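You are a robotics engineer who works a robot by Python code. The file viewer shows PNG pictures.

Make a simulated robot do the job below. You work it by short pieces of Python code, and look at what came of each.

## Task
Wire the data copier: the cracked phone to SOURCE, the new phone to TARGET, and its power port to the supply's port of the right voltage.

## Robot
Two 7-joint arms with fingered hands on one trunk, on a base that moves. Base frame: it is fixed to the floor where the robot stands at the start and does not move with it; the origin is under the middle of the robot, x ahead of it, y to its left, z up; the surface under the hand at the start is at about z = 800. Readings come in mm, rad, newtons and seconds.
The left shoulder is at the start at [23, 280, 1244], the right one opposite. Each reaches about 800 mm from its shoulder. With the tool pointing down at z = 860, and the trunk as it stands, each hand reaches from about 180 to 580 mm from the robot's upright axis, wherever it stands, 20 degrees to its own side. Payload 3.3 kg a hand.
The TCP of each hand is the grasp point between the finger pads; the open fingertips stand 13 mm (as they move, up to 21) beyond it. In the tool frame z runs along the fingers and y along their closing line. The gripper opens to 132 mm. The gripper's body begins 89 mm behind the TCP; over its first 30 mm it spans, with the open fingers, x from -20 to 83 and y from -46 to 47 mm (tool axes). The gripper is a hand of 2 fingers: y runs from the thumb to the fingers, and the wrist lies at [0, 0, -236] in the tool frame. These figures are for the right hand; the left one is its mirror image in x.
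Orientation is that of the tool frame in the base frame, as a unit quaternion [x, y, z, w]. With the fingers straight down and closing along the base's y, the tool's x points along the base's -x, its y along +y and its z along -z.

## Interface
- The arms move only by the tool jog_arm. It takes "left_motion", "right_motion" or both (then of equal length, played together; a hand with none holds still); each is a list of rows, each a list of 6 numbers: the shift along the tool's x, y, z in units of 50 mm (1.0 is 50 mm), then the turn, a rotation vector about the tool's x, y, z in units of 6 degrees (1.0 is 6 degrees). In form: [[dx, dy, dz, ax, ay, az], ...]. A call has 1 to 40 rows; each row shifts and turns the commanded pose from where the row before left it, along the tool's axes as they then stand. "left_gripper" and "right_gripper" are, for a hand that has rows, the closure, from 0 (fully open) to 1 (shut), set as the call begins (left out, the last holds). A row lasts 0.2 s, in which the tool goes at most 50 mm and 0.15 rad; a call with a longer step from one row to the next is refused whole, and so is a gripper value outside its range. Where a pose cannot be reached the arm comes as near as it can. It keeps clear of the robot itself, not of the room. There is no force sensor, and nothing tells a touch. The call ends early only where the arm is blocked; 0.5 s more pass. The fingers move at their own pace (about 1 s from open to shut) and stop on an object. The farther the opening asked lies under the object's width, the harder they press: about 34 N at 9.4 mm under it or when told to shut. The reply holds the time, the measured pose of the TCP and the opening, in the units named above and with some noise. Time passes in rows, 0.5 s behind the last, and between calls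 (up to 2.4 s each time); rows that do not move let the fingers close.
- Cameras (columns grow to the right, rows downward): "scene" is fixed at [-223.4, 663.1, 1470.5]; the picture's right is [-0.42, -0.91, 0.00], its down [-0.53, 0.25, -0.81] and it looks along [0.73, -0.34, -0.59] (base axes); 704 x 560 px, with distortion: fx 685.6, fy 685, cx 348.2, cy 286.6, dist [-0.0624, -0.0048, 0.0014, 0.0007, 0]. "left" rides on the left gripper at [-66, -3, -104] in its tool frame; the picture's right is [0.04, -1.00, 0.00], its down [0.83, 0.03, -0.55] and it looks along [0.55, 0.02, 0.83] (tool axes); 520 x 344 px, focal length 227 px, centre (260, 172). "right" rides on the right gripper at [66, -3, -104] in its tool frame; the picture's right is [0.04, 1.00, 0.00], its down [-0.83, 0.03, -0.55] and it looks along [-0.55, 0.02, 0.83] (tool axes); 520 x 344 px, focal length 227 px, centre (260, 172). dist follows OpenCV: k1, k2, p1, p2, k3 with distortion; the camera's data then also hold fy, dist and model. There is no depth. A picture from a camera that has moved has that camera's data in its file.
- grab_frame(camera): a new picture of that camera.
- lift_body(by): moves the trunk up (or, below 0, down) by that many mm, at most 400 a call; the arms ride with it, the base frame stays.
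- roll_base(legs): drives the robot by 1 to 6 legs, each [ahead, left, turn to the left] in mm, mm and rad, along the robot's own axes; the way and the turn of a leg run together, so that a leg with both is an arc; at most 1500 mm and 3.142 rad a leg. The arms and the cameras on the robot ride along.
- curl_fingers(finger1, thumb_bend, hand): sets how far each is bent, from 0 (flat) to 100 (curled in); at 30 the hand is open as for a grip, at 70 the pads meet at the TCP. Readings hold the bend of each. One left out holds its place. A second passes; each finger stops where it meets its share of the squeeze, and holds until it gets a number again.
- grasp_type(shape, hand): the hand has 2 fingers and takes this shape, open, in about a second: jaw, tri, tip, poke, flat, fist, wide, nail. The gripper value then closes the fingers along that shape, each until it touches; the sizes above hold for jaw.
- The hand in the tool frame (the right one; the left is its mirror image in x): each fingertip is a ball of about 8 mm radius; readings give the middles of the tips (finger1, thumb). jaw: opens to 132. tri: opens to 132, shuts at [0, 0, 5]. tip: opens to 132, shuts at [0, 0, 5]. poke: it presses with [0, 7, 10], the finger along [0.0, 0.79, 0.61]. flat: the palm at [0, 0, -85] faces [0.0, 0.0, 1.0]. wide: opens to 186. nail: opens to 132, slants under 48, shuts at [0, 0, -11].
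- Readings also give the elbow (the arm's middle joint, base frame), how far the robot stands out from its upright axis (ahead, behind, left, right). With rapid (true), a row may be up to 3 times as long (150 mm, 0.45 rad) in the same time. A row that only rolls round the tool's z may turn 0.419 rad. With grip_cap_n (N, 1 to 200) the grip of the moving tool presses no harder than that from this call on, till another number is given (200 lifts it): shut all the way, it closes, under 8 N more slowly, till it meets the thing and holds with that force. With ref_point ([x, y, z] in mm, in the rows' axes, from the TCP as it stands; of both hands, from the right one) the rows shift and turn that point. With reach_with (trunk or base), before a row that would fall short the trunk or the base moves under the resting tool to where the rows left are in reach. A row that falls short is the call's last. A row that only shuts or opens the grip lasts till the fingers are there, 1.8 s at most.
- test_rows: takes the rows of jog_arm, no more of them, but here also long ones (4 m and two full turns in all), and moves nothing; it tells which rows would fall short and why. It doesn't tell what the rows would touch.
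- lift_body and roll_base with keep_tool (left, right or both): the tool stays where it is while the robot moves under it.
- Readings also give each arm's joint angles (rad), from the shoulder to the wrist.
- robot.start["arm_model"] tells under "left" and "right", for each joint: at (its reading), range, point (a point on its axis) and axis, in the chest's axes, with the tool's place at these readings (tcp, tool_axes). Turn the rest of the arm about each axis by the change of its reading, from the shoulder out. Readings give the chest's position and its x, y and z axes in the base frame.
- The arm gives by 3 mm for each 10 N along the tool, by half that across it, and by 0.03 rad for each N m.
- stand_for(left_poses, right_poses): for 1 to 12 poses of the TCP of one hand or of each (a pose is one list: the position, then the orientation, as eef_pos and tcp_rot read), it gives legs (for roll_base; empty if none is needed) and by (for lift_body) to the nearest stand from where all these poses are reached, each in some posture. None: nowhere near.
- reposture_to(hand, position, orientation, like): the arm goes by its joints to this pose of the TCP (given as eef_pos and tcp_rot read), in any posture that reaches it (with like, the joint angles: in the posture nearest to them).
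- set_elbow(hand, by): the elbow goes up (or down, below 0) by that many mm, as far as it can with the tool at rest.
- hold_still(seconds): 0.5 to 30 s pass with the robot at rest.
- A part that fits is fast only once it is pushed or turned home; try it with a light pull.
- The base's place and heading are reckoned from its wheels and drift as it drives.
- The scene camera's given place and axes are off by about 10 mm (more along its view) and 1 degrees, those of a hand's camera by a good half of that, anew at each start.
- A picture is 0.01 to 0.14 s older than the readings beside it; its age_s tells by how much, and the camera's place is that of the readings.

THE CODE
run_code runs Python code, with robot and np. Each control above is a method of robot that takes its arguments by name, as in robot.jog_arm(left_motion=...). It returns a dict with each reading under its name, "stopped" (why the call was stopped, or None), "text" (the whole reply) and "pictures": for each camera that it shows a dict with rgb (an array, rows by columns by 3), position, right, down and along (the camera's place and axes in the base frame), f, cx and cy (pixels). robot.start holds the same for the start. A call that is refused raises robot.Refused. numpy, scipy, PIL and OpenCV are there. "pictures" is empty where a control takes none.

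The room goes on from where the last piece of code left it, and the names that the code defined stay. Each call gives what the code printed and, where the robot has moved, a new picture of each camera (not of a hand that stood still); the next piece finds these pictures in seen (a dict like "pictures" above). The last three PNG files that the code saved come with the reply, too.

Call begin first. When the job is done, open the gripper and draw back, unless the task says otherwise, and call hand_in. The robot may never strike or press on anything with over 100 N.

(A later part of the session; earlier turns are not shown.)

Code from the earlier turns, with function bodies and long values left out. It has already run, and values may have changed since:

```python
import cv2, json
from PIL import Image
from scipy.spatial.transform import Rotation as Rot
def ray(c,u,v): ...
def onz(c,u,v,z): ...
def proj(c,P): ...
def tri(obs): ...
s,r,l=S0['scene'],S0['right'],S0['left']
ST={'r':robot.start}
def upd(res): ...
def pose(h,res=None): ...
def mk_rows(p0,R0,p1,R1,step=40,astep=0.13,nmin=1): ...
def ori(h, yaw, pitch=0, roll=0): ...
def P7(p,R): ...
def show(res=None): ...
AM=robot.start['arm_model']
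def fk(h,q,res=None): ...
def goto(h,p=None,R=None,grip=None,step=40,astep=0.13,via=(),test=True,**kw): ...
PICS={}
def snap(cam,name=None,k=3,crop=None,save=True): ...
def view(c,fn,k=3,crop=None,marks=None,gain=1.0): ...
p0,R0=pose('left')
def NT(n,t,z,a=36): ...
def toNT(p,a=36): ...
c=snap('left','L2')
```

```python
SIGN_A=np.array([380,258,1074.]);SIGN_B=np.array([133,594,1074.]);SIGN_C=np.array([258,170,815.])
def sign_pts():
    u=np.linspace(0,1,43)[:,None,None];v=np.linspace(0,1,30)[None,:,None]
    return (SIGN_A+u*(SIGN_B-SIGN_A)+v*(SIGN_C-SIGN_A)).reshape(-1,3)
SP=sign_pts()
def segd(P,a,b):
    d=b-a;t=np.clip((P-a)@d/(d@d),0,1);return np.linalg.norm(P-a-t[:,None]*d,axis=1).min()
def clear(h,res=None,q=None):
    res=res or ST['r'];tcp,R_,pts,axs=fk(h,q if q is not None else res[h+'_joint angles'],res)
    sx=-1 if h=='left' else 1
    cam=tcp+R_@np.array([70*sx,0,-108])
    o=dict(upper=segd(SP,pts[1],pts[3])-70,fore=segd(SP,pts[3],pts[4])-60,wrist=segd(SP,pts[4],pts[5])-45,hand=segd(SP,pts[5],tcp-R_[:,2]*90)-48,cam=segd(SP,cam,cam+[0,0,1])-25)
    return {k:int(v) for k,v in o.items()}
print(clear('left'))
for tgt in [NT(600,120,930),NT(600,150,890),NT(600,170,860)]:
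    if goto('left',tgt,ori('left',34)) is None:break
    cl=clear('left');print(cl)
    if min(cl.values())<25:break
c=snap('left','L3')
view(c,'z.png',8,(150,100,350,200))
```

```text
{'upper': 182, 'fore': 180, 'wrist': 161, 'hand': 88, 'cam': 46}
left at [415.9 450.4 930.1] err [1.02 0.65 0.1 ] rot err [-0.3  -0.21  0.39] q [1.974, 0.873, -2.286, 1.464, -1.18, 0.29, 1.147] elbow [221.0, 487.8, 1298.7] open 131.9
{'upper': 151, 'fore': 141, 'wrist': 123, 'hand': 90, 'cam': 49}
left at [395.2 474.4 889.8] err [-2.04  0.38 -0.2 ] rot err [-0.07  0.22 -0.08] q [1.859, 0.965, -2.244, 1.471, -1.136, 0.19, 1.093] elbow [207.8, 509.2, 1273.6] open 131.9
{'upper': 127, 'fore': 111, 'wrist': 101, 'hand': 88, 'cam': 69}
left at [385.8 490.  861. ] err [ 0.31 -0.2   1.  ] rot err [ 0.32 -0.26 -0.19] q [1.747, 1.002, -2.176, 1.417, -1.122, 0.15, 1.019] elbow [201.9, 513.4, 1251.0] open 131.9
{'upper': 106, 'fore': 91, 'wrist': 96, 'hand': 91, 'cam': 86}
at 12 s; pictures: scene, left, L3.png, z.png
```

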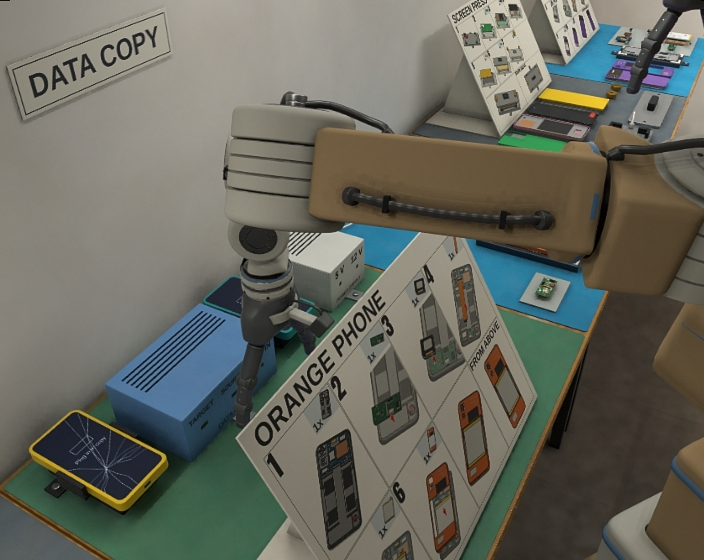

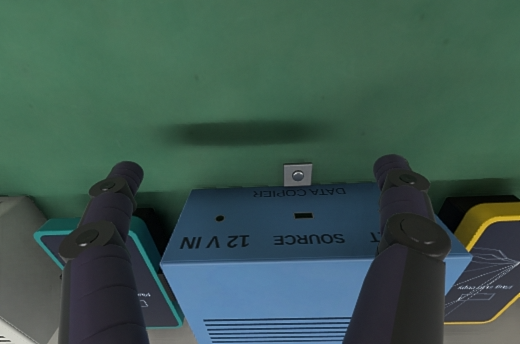

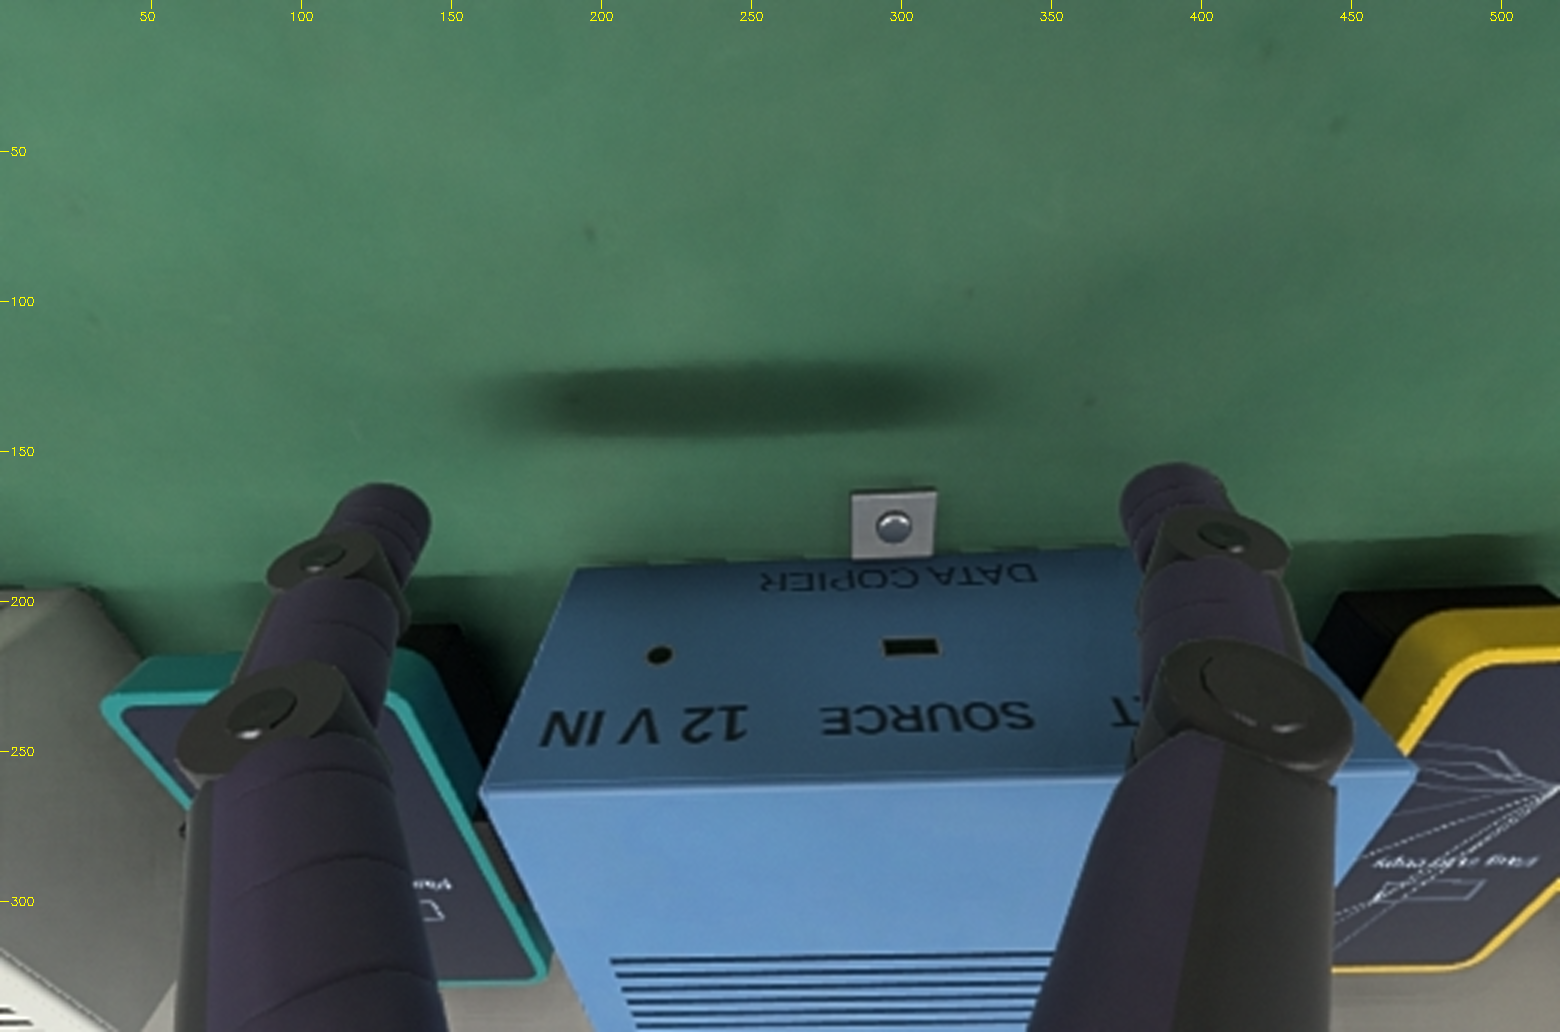

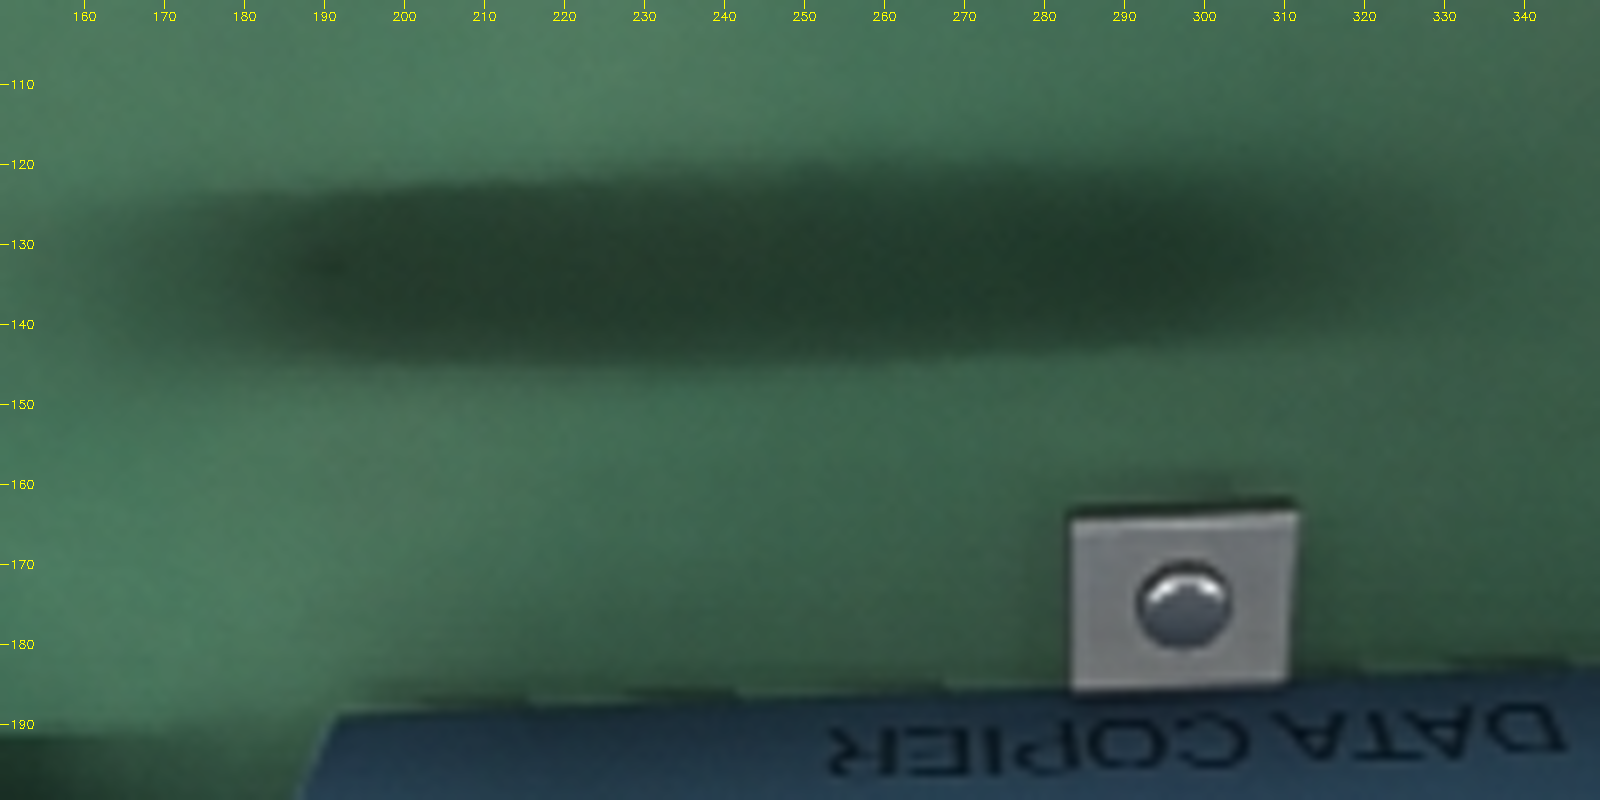

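```python
goto('left',NT(600,230,850),ori('left',35));print(clear('left'))
c=snap('left','L4',save=False);view(c,'z1.png',8,(160,170,360,270),gain=1.4)
goto('left',NT(600,330,850),ori('left',35));print(clear('left'))
c=snap('left','L5',save=False);view(c,'z2.png',8,(160,170,360,270),gain=1.4)
rs=[robot.hold_still(seconds=0.5) for i in range(6)]
for x in rs:print(x['left_eef_pos'],x['left_tcp_rot'],x['left_joint angles'],x['chest position'],x['robot x, y, heading'])
for i in range(3):
    c=snap('left',save=False);print(c['position'],c['along'],c['res'])
```

```text
left at [351.1 538.2 849.3] err [ 0.88 -0.55 -0.7 ] rot err [-0.1   0.33 -0.02] q [1.693, 1.164, -2.129, 1.414, -1.117, 0.106, 0.874] elbow [160.6, 538.3, 1236.5] open 131.9
{'upper': 96, 'fore': 78, 'wrist': 91, 'hand': 88, 'cam': 90}
left at [289.5 620.7 849.7] err [-1.94  1.05 -0.3 ] rot err [-0.04 -0.25 -0.02] q [1.719, 1.356, -2.154, 1.288, -1.141, 0.15, 0.565] elbow [110.4, 561.8, 1236.8] open 131.9
{'upper': 96, 'fore': 72, 'wrist': 95, 'hand': 91, 'cam': 91}
[289.5, 620.7, 849.7] [0.954, 0.301, -0.002, 0.001] [1.719, 1.356, -2.154, 1.288, -1.141, 0.148, 0.569] [7.0, 3.5, 1240.7] [-0.5, -1.3, 0.003]
[289.6, 620.6, 849.7] [0.954, 0.301, -0.002, 0.001] [1.719, 1.356, -2.154, 1.288, -1.141, 0.148, 0.569] [7.0, 3.5, 1240.7] [-0.5, -1.3, 0.003]
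[289.6, 620.6, 849.7] [0.954, 0.301, -0.002, 0.001] [1.719, 1.356, -2.154, 1.288, -1.141, 0.148, 0.569] [7.0, 3.5, 1240.7] [-0.5, -1.3, 0.003]
[289.6, 620.6, 849.7] [0.954, 0.301, -0.002, 0.001] [1.719, 1.356, -2.154, 1.288, -1.141, 0.148, 0.569] [7.0, 3.5, 1240.7] [-0.5, -1.3, 0.003]
[289.6, 620.6, 849.7] [0.954, 0.301, -0.002, 0.001] [1.719, 1.356, -2.154, 1.288, -1.141, 0.148, 0.569] [7.0, 3.5, 1240.7] [-0.5, -1.3, 0.003]
[289.6, 620.6, 849.7] [0.954, 0.301, -0.002, 0.001] [1.719, 1.356, -2.154, 1.288, -1.141, 0.148, 0.569] [7.0, 3.5, 1240.7] [-0.5, -1.3, 0.003]
[232.9 584.3 953.5] [ 0.46  0.29 -0.84] {'stopped': None, 'text': 'taken', 'taken': ''}
[232.9 584.3 953.5] [ 0.46  0.29 -0.84] {'stopped': None, 'text': 'taken', 'taken': ''}
[232.9 584.3 953.5] [ 0.46  0.29 -0.84] {'stopped': None, 'text': 'taken', 'taken': ''}
at 17 s; pictures: scene, left, z1.png, z2.png
```

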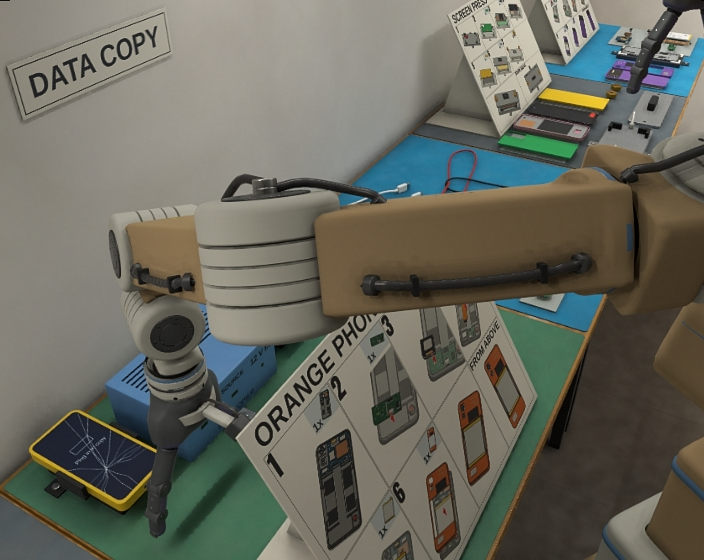

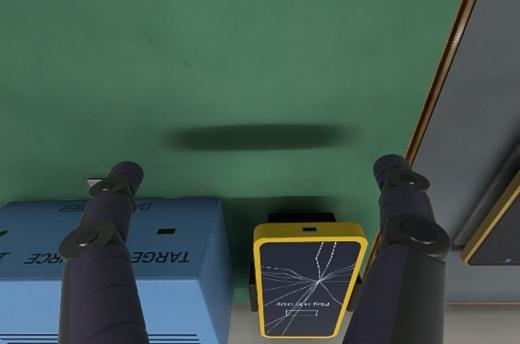

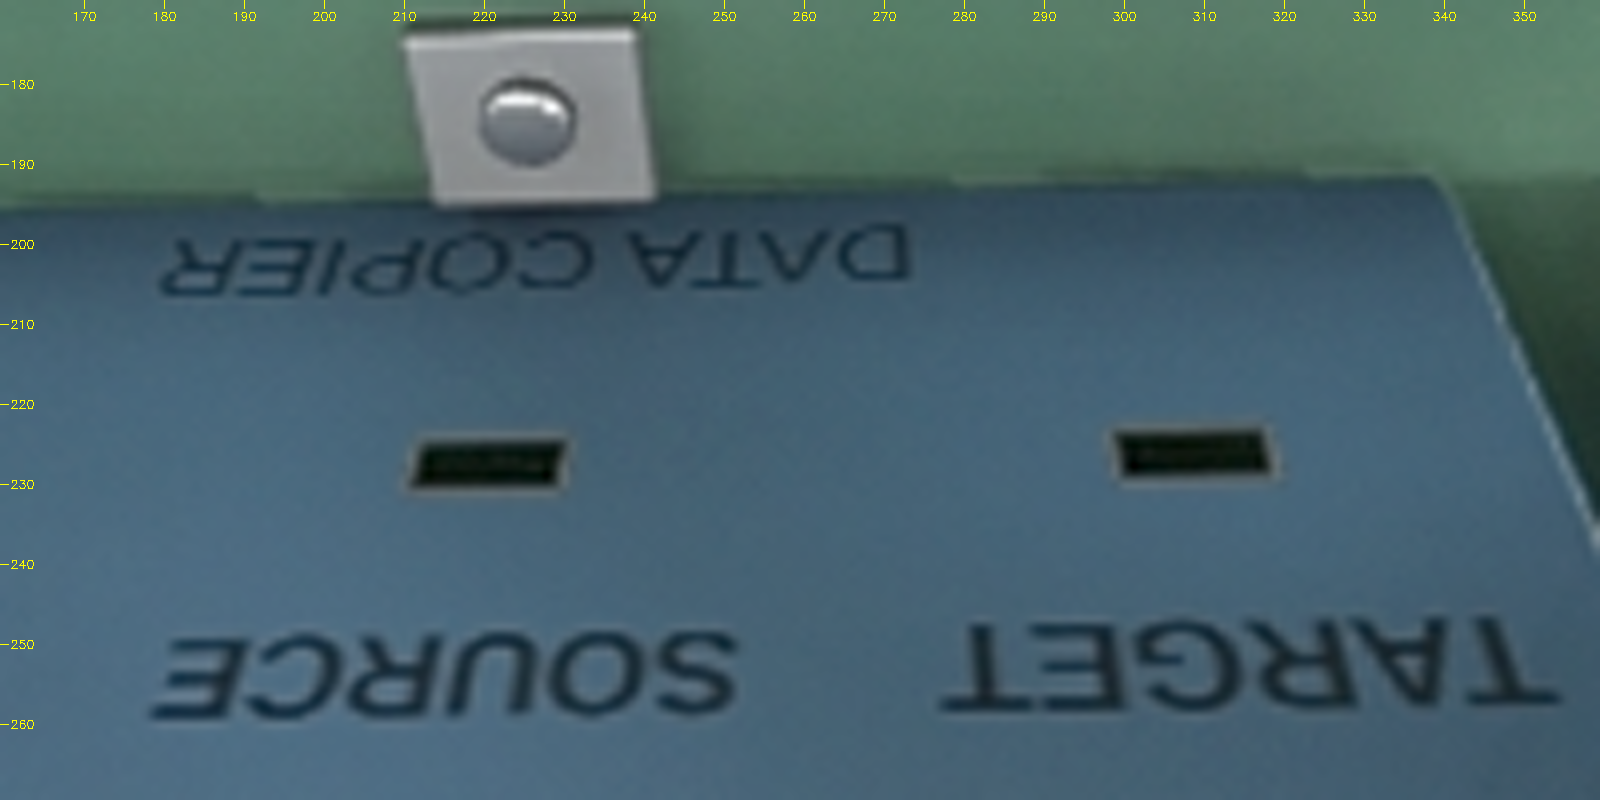

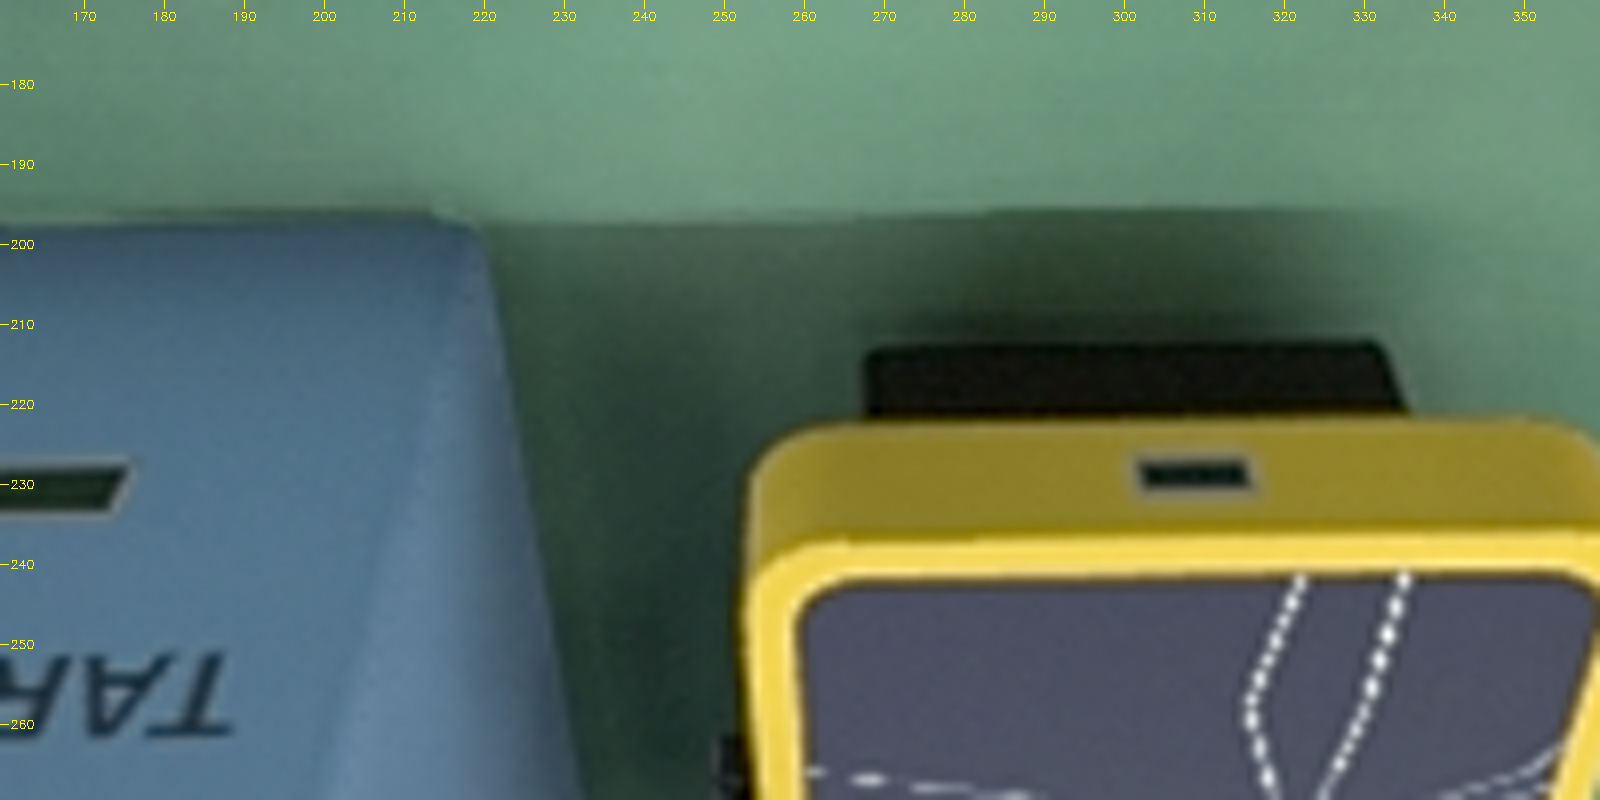

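```python
CAL=['L2','L3','L4','L5']
views=[(600,300,920,35,0,0),(600,250,920,65,0,0),(600,220,920,5,0,0),(610,200,915,35,10,0),(590,150,915,35,0,-15),(590,90,915,35,0,15),(600,20,860,35,0,0)]
for i,(n,t,z,y,p_,r_) in enumerate(views):
    via=[]
    if i==0: via=[(NT(600,330,920),None)]
    if i==6: via=[(NT(595,20,915),ori('left',35))]
    if goto('left',NT(n,t,z),ori('left',y,p_,r_),via=via) is None: continue
    cl=clear('left');print(cl)
    snap('left','C%d'%i,save=False);CAL.append('C%d'%i)
    if min(cl.values())<20:break
ims=[PICS[k]['rgb'] for k in CAL[4:]]
while len(ims)<9:ims.append(ims[0]*0)
Image.fromarray(np.vstack([np.hstack(ims[i:i+3]) for i in (0,3,6)])).save('m.png')
```

```text
left at [311.3 594.4 922.1] err [ 2.23 -0.98  2.1 ] rot err [ 0.29  0.21 -0.02] q [1.901, 1.354, -2.028, 1.391, -1.435, 0.086, 0.639] elbow [112.0, 557.4, 1252.9] open 131.9
{'upper': 115, 'fore': 114, 'wrist': 119, 'hand': 91, 'cam': 55}
left at [338.7 553.5 920.5] err [ 0.24 -1.43  0.5 ] rot err [-0.17 -0.38  0.07] q [1.868, 1.262, -2.019, 1.45, -1.396, 0.11, 1.311] elbow [135.0, 549.7, 1260.7] open 131.9
{'upper': 116, 'fore': 116, 'wrist': 117, 'hand': 91, 'cam': 63}
left at [355.5 531.7 918.8] err [-0.6   1.05 -1.2 ] rot err [ 0.23  0.01 -0.04] q [1.953, 1.173, -2.161, 1.489, -1.332, 0.154, 0.382] elbow [154.5, 541.0, 1269.5] open 131.9
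{'upper': 123, 'fore': 121, 'wrist': 116, 'hand': 90, 'cam': 66}
left at [376.  520.8 914.5] err [ 0.06  0.45 -0.5 ] rot err [-0.17  0.06  0.04] q [1.894, 1.237, -2.059, 1.693, -1.269, -0.08, 1.049] elbow [143.1, 548.8, 1257.7] open 131.9
{'upper': 114, 'fore': 108, 'wrist': 85, 'hand': 70, 'cam': 59}
left at [389.4 468.1 914. ] err [ 0.25 -0.05 -1.  ] rot err [ 0.24 -0.2   0.  ] q [1.801, 1.236, -2.005, 1.567, -1.129, 0.222, 0.963] elbow [144.3, 547.5, 1257.7] open 131.9
{'upper': 114, 'fore': 109, 'wrist': 103, 'hand': 81, 'cam': 51}
left at [424.4 417.7 915.4] err [-0.02 -1.9   0.4 ] rot err [-0.02  0.25 -0.15] q [1.792, 0.55, -2.196, 1.229, -1.393, 0.251, 1.236] elbow [280.0, 415.3, 1278.6] open 131.9
{'upper': 133, 'fore': 114, 'wrist': 99, 'hand': 78, 'cam': 50}
left at [472.3 370.4 858.8] err [-1.35  1.55 -1.2 ] rot err [-0.04 -0.25 -0.06] q [1.658, 0.562, -2.131, 1.129, -1.112, 0.272, 1.227] elbow [283.9, 413.4, 1243.6] open 131.9
{'upper': 100, 'fore': 86, 'wrist': 94, 'hand': 89, 'cam': 84}
at 29 s; pictures: scene, left, m.png
```

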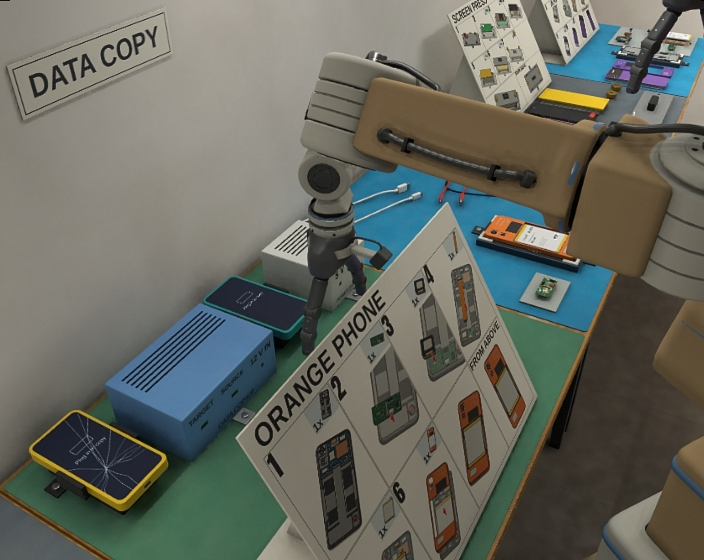

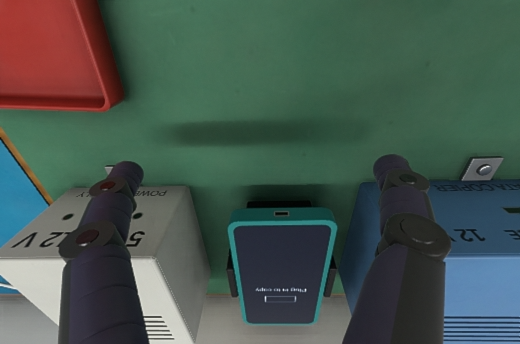

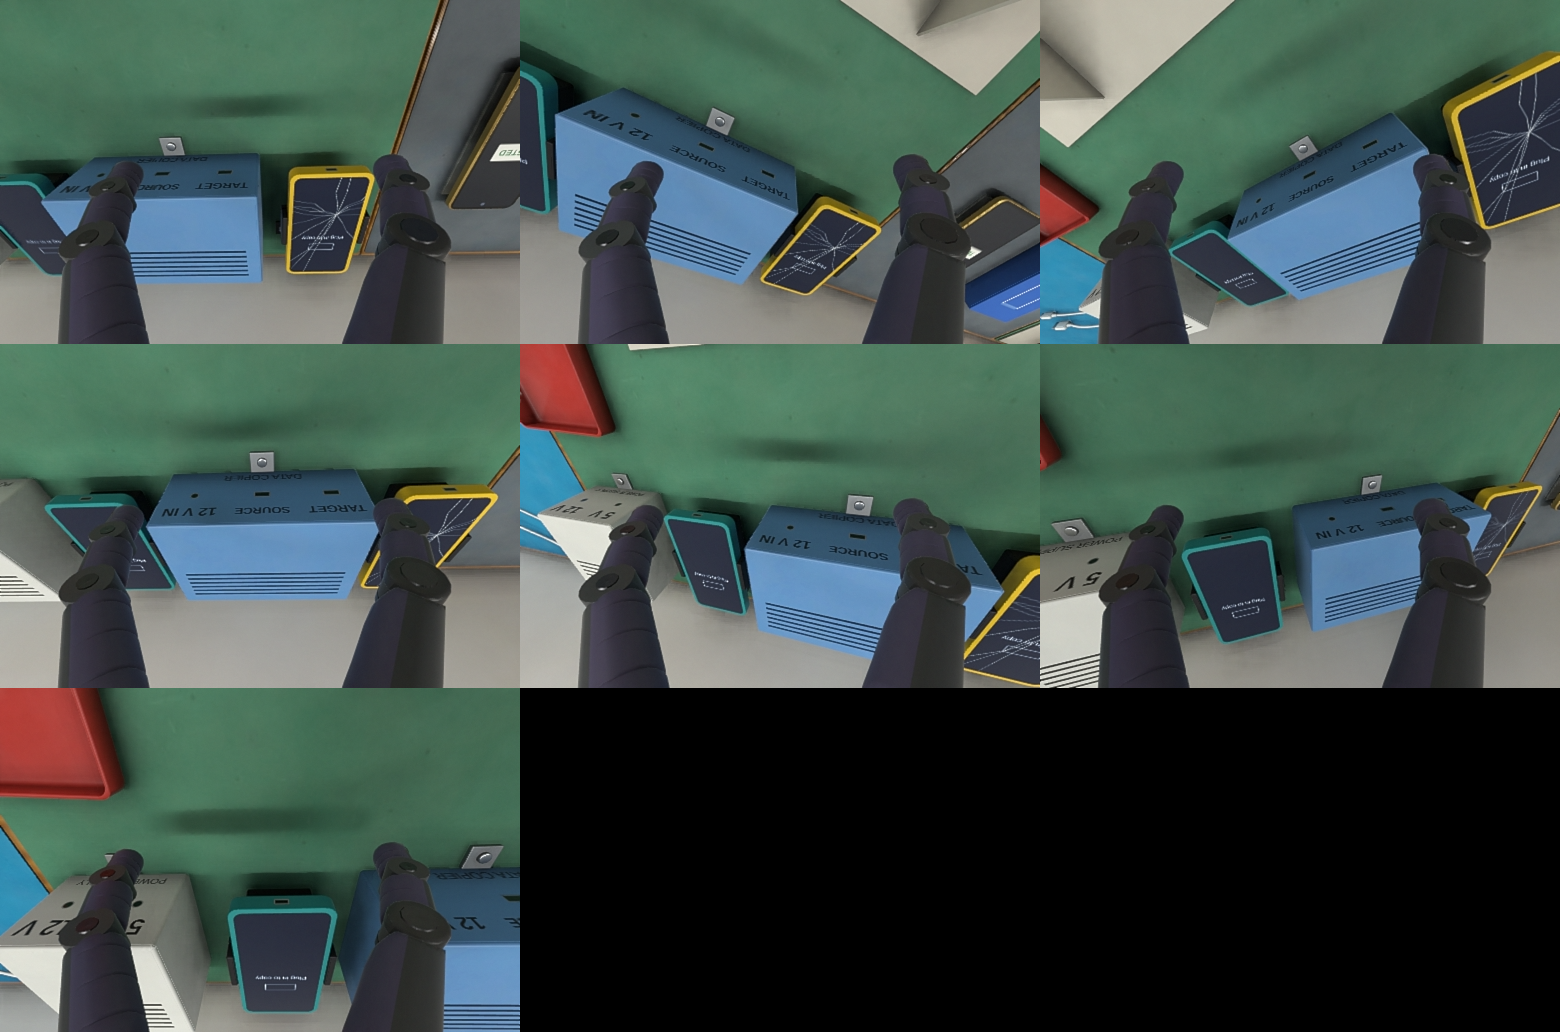

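```python
from scipy.optimize import least_squares
from scipy import ndimage as ndi
def blob(c,u,v,rad=5,win=14):
    g=c['rgb'].astype(float).mean(2)
    u0,v0=int(round(u)),int(round(v))
    x0,y0=max(u0-win,0),max(v0-win,0)
    sub=g[y0:v0+win+1,x0:u0+win+1];K=6
    big=cv2.resize(sub,None,fx=K,fy=K,interpolation=cv2.INTER_LINEAR)
    yy,xx=np.mgrid[:big.shape[0],:big.shape[1]];X=(xx+0.5)/K-0.5+x0;Y=(yy+0.5)/K-0.5+y0
    d=np.hypot(X-u,Y-v);sm=ndi.gaussian_filter(big,K*0.6)
    i=np.argmin(np.where(d<rad,sm,1e9));lo=sm.flat[i];hi=np.median(big[d<win*0.7])
    lab,_=ndi.label(big<(lo+hi)/2);m=lab==lab.flat[i]
    return X[m].mean(),Y[m].mean(),m.sum()/K/K
seeds={'L2':dict(v12=(140.5,137.5),v5=(184,137),teal=(273,136),pin=(358.5,135),src=(411,135),tgt=(463,134)),
'L3':dict(pin=(219.5,218),src=(303.5,215)),
'L4':dict(src=(220,227),tgt=(308.5,226)),
'L5':dict(tgt=(166,230.5),yel=(308.5,228.5)),
'C0':dict(src=(162,174),tgt=(224,172.5),yel=(331,169),pin=(101,175)),
'C1':dict(pin=(115,115),src=(187,147),tgt=(248,174)),
'C2':dict(pin=(218,201),src=(269,176),tgt=(330,145),yel=(459,79)),
'C3':dict(teal=(85,155),pin=(194,152),src=(262,150),tgt=(331,148),yel=(447,146)),
'C4':dict(v12=(64,156),v5=(98,160),teal=(183,171),pin=(271,183),src=(337,192)),
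'C5':dict(v5=(52,217),teal=(188,192),pin=(288,176),src=(347,165)),
'C6':dict(v12=(67.5,216),v5=(137.5,215.5),teal=(281,213))}
OBS=[];tiles=[]
for k,d in seeds.items():
    for n,(u,v) in d.items():
        U,V,A=blob(PICS[k],u,v,rad=2.5);OBS.append((k,n,U,V,A))
        u0,v0=int(U),int(V);t=cv2.resize(PICS[k]['rgb'][v0-12:v0+13,u0-15:u0+16],None,fx=6,fy=6,interpolation=cv2.INTER_CUBIC)
        cv2.drawMarker(t,(int((U-u0+15.5)*6),int((V-v0+12.5)*6)),(255,0,255),0,7,1);cv2.putText(t,f'{k} {n} {A:.0f}',(2,12),0,0.45,(255,255,0),1);tiles.append(t)
while len(tiles)%8:tiles.append(tiles[0]*0)
Image.fromarray(np.vstack([np.hstack(tiles[i:i+8]) for i in range(0,len(tiles),8)])).save('m.png')
def corr(c,x):
    M=np.stack([c['right'],c['down'],c['along']],1);U,_,Vt=np.linalg.svd(M);M=U@Vt
    M2=M@Rot.from_rotvec(x[3:6]).as_matrix()
    d=dict(c);d.update(position=np.array(c['position'])+M@x[:3],right=M2[:,0],down=M2[:,1],along=M2[:,2])
    d['cx']=c['cx']-0.5;d['cy']=c['cy']-0.5
    if len(x)>6:d['f']=c['f']*(1+x[6])
    return d
names=['v12','v5','teal','pin','src','tgt','yel']
P0=np.array([tri([(PICS[k],u,v) for k,n2,u,v,A in OBS if n2==n])[0] for n in names])
def resid(x):
    P=x[7:].reshape(-1,3)
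    r_=[proj(corr(PICS[k],x[:7]),P[names.index(n)])-[u,v] for k,n,u,v,A in OBS]
    return np.concatenate([np.ravel(r_),x[:3]/5*0.3,x[3:6]/0.01*0.3,[x[6]/0.003*0.3]])
sol=least_squares(resid,np.r_[np.zeros(7),P0.ravel()],loss='soft_l1',f_scale=0.4)
print(sol.x[:3],np.degrees(sol.x[3:6]),sol.x[6]);rr=resid(sol.x)[:-7].reshape(-1,2);print('rms',rr.std(0))
print('sd',np.sqrt(np.diag(np.linalg.inv(sol.jac.T@sol.jac)))[:7]*0.3*[1,1,1,57,57,57,100])
for o,e in zip(OBS,rr):
    if np.abs(e).max()>0.5:print(o[:2],e)
print(toNT(P0,35));print(toNT(sol.x[7:].reshape(-1,3),35))
```

```text
[ 3.68 -3.49 -3.02] [-0.14 -0.43 -0.66] 0.0030634841521245747
rms [1.57 1.57]
sd [0.39 0.65 0.71 0.13 0.07 0.05 0.27]
('L2', 'v12') [0.34 0.8 ]
('L2', 'v5') [0.69 0.57]
('L2', 'teal') [0.18 6.53]
('L3', 'pin') [1.52 0.7 ]
('L3', 'src') [1.08 0.8 ]
('C0', 'tgt') [ 0.31 -0.6 ]
('C0', 'yel') [ 0.86 -0.58]
('C0', 'pin') [ 0.1  -0.54]
('C3', 'pin') [-0.6  -0.07]
('C3', 'src') [-0.87 -0.  ]
('C3', 'tgt') [-1.2  -0.02]
('C4', 'v12') [ 0.1  -0.83]
('C4', 'v5') [ 0.1  -0.89]
('C4', 'teal') [-9.47  6.85]
('C4', 'pin') [-0.36 -1.34]
('C4', 'src') [-0.94 -1.47]
('C5', 'v5') [-0.61  0.25]
('C5', 'pin') [-0.35 -0.67]
('C5', 'src') [-0.22 -0.84]
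[[ 649.52 -115.72  838.06]
 [ 649.74  -61.77  838.23]
 [ 649.61   47.29  834.13]
 [ 649.58  149.21  839.76]
 [ 649.46  210.84  840.96]
 [ 648.58  272.38  842.15]
 [ 647.61  373.89  844.25]]
[[ 648.3  -114.44  839.34]
 [ 647.82  -59.73  839.69]
 [ 647.89   48.58  839.08]
 [ 646.85  151.57  840.12]
 [ 646.48  213.32  840.52]
 [ 646.05  274.92  840.93]
 [ 645.09  377.8   842.05]]
at 29 s; pictures: m.png
```

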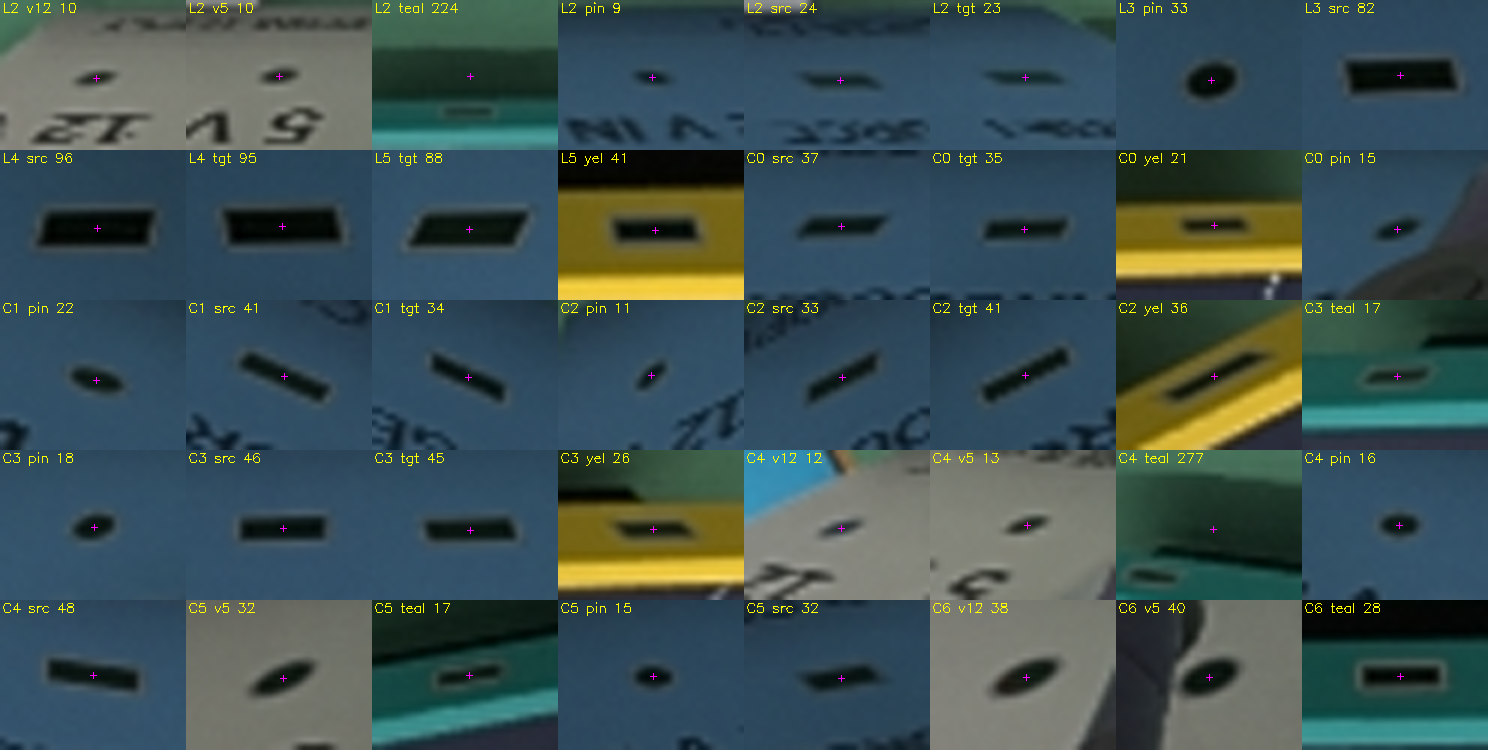

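```python
OBS=[o for o in OBS if o[4]<150]
sol=least_squares(resid,sol.x,loss='soft_l1',f_scale=0.6);XC=sol.x[:7].copy();PORT=dict(zip(names,sol.x[7:].reshape(-1,3)))
print(XC[:3],np.degrees(XC[3:6]),XC[6]);print(toNT(sol.x[7:].reshape(-1,3),35.3))
print('trunk brown',tri([(s,1347/2,920/2),(l,985/3,655/3)]))
print('trunk grey',tri([(s,1215/2,1050/2),(l,912/3,512/3)]))
print('leg',toNT(onz(s,1108/2,893/2,0),34),toNT(onz(r,640/3,283/3,0),34),toNT(onz(r,262/3,562/3,0),34))
print('table edge',toNT(onz(l,1143/3,383/3,808),34),toNT(onz(l,780/3,590/3,808),34),toNT(onz(r,460/3,455/3,808),34))
# table height from tab and sign base corners
cc=lambda k:corr(PICS[k],XC)
print('copier foot corner',tri([(cc('L4'),338.7,191.6),(cc('L5'),219.5,197.5),(cc('C3'),356.5,126),(cc('C2'),354,113)]))
goto('left',NT(600,20,1130),ori('left',35));print(clear('left'))
show()
```

```text
[ 3.89 -2.87 -3.13] [ 0.01 -0.44 -0.65] 0.0038846299644502815
[[ 647.74 -117.57  839.45]
 [ 647.62  -62.91  839.74]
 [ 648.31   45.33  839.41]
 [ 647.73  148.3   840.1 ]
 [ 647.7   210.1   840.56]
 [ 647.57  271.71  841.01]
 [ 647.2   374.52  842.18]]
trunk brown (array([ 97.43,  87.24, 818.23]), [7.67, 7.67])
trunk grey (array([131.91, 119.5 , 662.95]), [11.16, 11.16])
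leg [ 348.24 -704.66    0.  ] [ 359.07 -664.32    0.  ] [  400.38 -1810.6      0.  ]
table edge [ 282.59 -163.77  808.  ] [282.24 116.93 808.  ] [ 295.02 -610.16  808.  ]
copier foot corner (array([354.21, 624.64, 802.8 ]), [2.27, 0.96, 1.83, 1.57])
left at [ 474.7  368.7 1129.9] err [ 1.05 -0.15 -0.1 ] rot err [ 0.07  0.14 -0.02] q [2.295, 0.332, -2.508, 1.014, -1.428, 0.888, 1.031] elbow [249.7, 359.8, 1410.5] open 131.9
{'upper': 226, 'fore': 275, 'wrist': 280, 'hand': 154, 'cam': 154}
t 31.7
left_eef_pos [474.7, 368.7, 1129.9]
left_tcp_rot [0.954, 0.301, 0.001, -0.001]
left_opening 131.9
left_joint angles [2.295, 0.332, -2.508, 1.014, -1.428, 0.888, 1.031]
left_elbow [249.7, 359.8, 1410.5]
right_eef_pos [394.3, -106.7, 1159.5]
right_tcp_rot [0.0, 1.0, -0.001, -0.001]
right_opening 131.9
right_joint angles [2.363, 0.023, -1.946, 1.339, -1.454, 0.829, 1.213]
right_elbow [238.9, -259.8, 1441.7]
trunk travel left (down, up) [-525.0, 236.0]
robot x, y, heading [-0.5, -1.3, 0.003]
stands out [529.0, 280.0, 442.0, 340.0]
chest position [9.5, 1.7, 1242.6]
chest axes [[0.9998, -0.0001, -0.0188], [0.0, 1.0, -0.0012], [0.0188, 0.0012, 0.9998]]
at 32 s; pictures: scene, left
```

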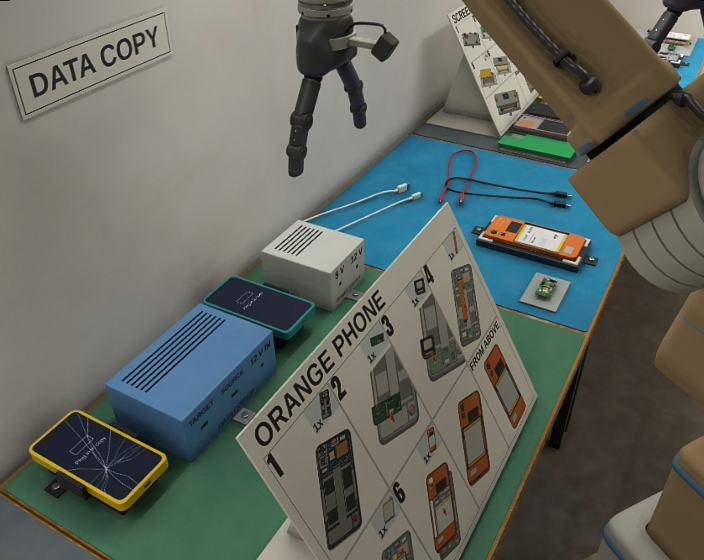

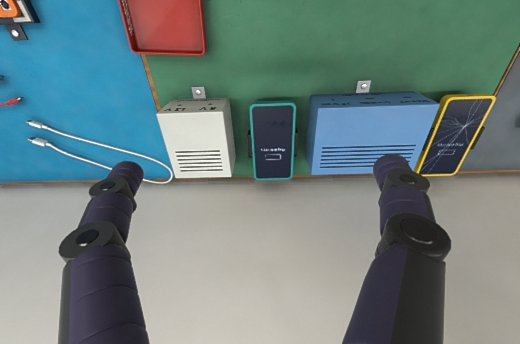

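```python
Z6=[[0,0,0,0,0,0]]
def grip(h,g,n=3,**kw):
    res=upd(robot.jog_arm(**{h+'_motion':Z6*n,h+'_gripper':g},**kw))
    print('grip',g,'open',res[h+'_opening'],res[h+'_fingertips'],res[h+'_bend']);return res
def cropim(c,crop,k):
    x0,y0,x1,y1=crop;return cv2.resize(np.ascontiguousarray(c['rgb'][y0:y1,x0:x1]),None,fx=k,fy=k,interpolation=cv2.INTER_CUBIC)
T=[];T2=[]
for shape in ['jaw','nail']:
    upd(robot.grasp_type(shape=shape,hand='left'))
    for g in [0.7,0.8,0.9,1.0]:
        res=grip('left',g)
        T.append(cropim(snap('left','G_%s_%d'%(shape,g*100),save=False),(165,120,360,344),2))
        T2.append(cropim(snap('scene',save=False),(270,10,400,190),3))
Image.fromarray(np.vstack([np.hstack(T[:4]),np.hstack(T[4:])])).save('m.png')
Image.fromarray(np.vstack([np.hstack(T2[:4]),np.hstack(T2[4:])])).save('m2.png')
```

```text
grip 0.7 open 37.3 [[-0.6, 27.4, 5.8], [-0.1, -28.2, 5.1]] [58.0, 59.0]
grip 0.8 open 24.8 [[-0.5, 20.3, 4.7], [0.0, -21.1, 5.0]] [62.0, 63.0]
grip 0.9 open 12.3 [[0.1, 14.2, 6.0], [0.1, -15.0, 4.8]] [66.0, 66.0]
grip 1.0 open 0.2 [[0.4, 5.0, 4.3], [0.2, -4.1, 3.1]] [71.0, 71.0]
grip 0.7 open 40.0 [[0.1, 27.7, -11.2], [-0.4, -29.4, -11.0]] [62.0, 46.0]
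grip 0.8 open 25.4 [[0.3, 21.5, -11.4], [-0.1, -22.2, -11.9]] [68.0, 51.0]
grip 0.9 open 12.2 [[-0.4, 14.3, -10.5], [0.5, -14.8, -11.2]] [72.0, 56.0]
grip 1.0 open 0.0 [[0.5, 4.8, -11.9], [0.2, -5.0, -12.5]] [76.0, 87.0]
at 46 s; pictures: scene, left, m.png, m2.png
```

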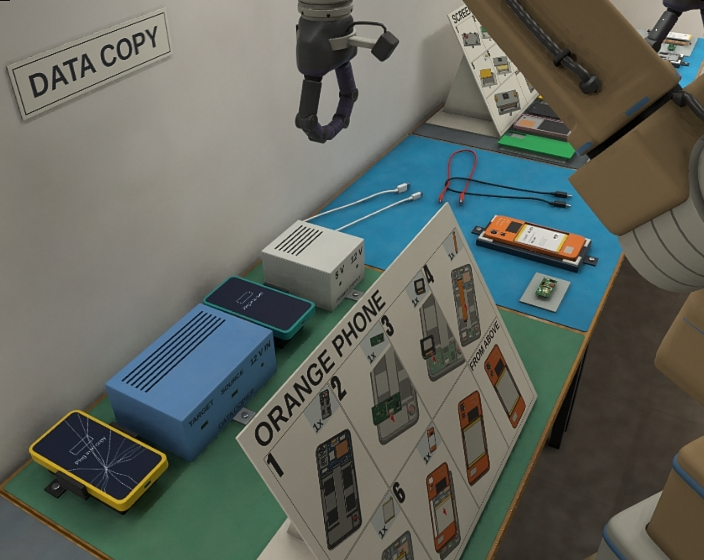

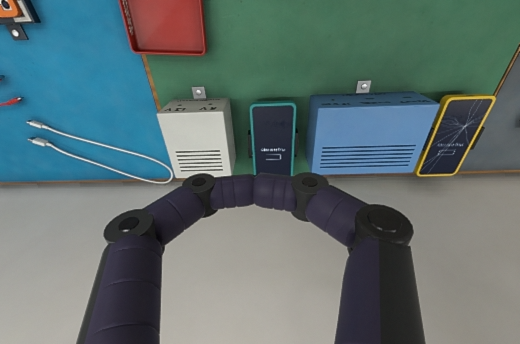

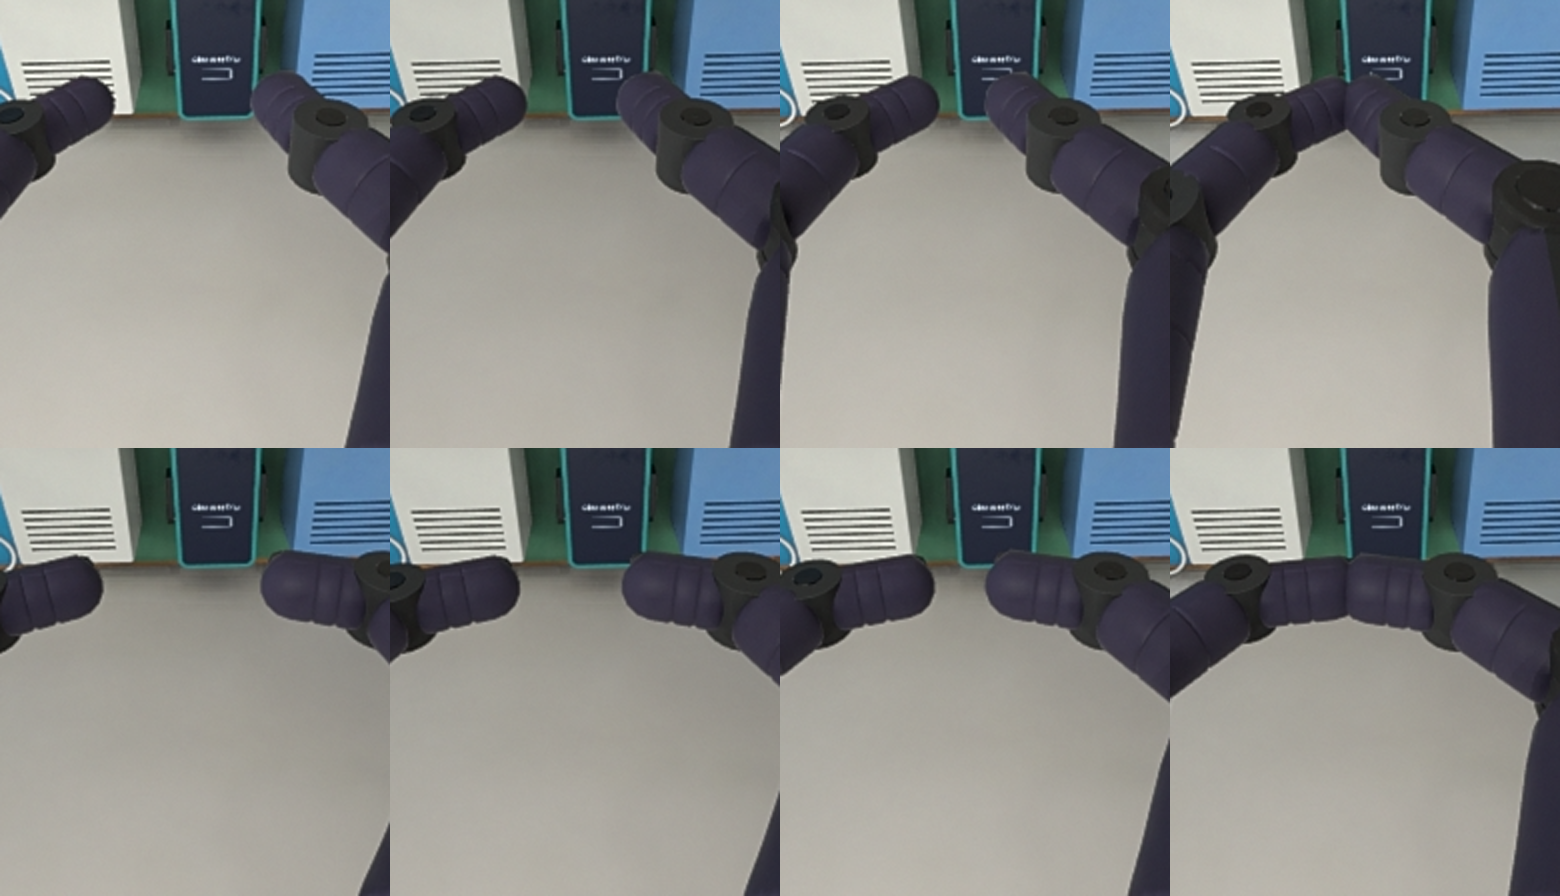

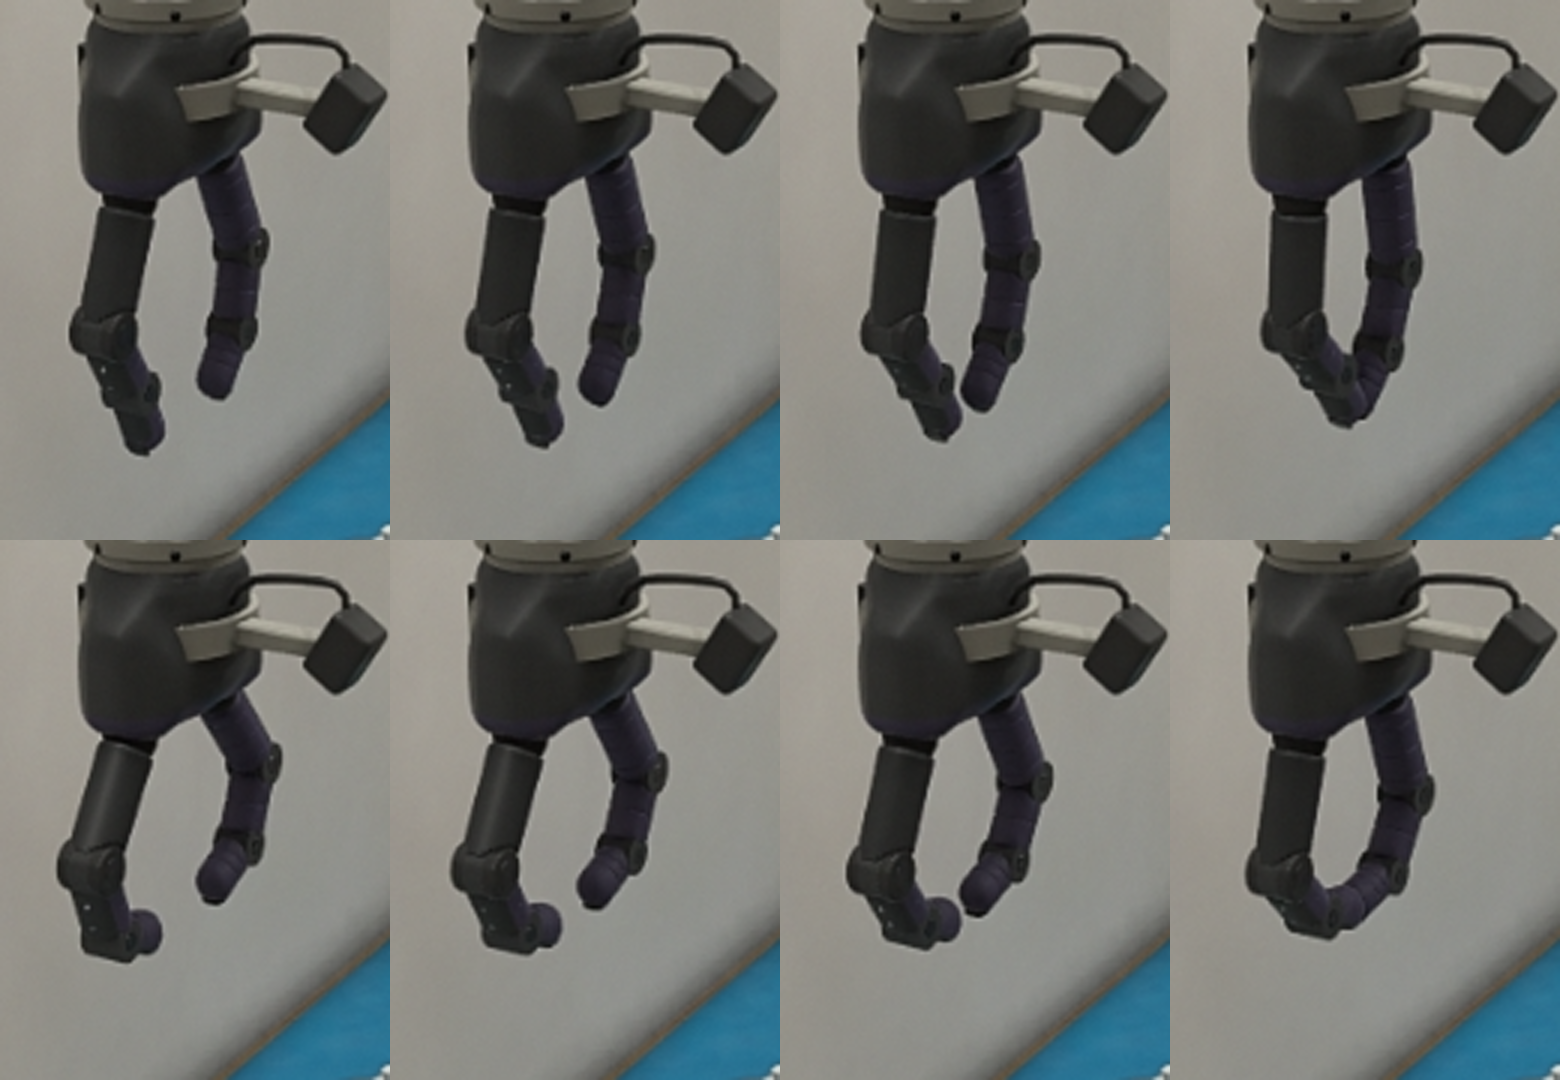

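```python
upd(robot.grasp_type(shape='jaw',hand='left'));grip('left',0.0)
for z in [200,300]:
    print(z,onz(l,858/3,612/3,z),onz(l,1140/3,402/3,z))
print(toNT(pose('right')[0],34))
goto('right',(330,-330,1100),ori('right',0,-25))
snap('right','R1')
```

```text
grip 0.0 open 132.3 [[0.0, 74.5, 6.3], [0.1, -75.3, 5.6]] [30.0, 30.0]
200 [-398.88  124.71  200.  ] [  27.47 -315.24  200.  ]
300 [-309.57  136.31  300.  ] [  74.44 -259.95  300.  ]
[ 267.19 -309.17 1159.4 ]
right at [ 330.1 -329.5 1101.2] err [0.1 0.5 1.2] rot err [-0.14 -0.04  0.09] q [2.379, 0.358, -2.566, 1.518, -1.442, 1.091, 0.63] elbow [237.3, -368.3, 1429.1] open 131.9
at 50 s; pictures: scene, right, left, R1.png
```

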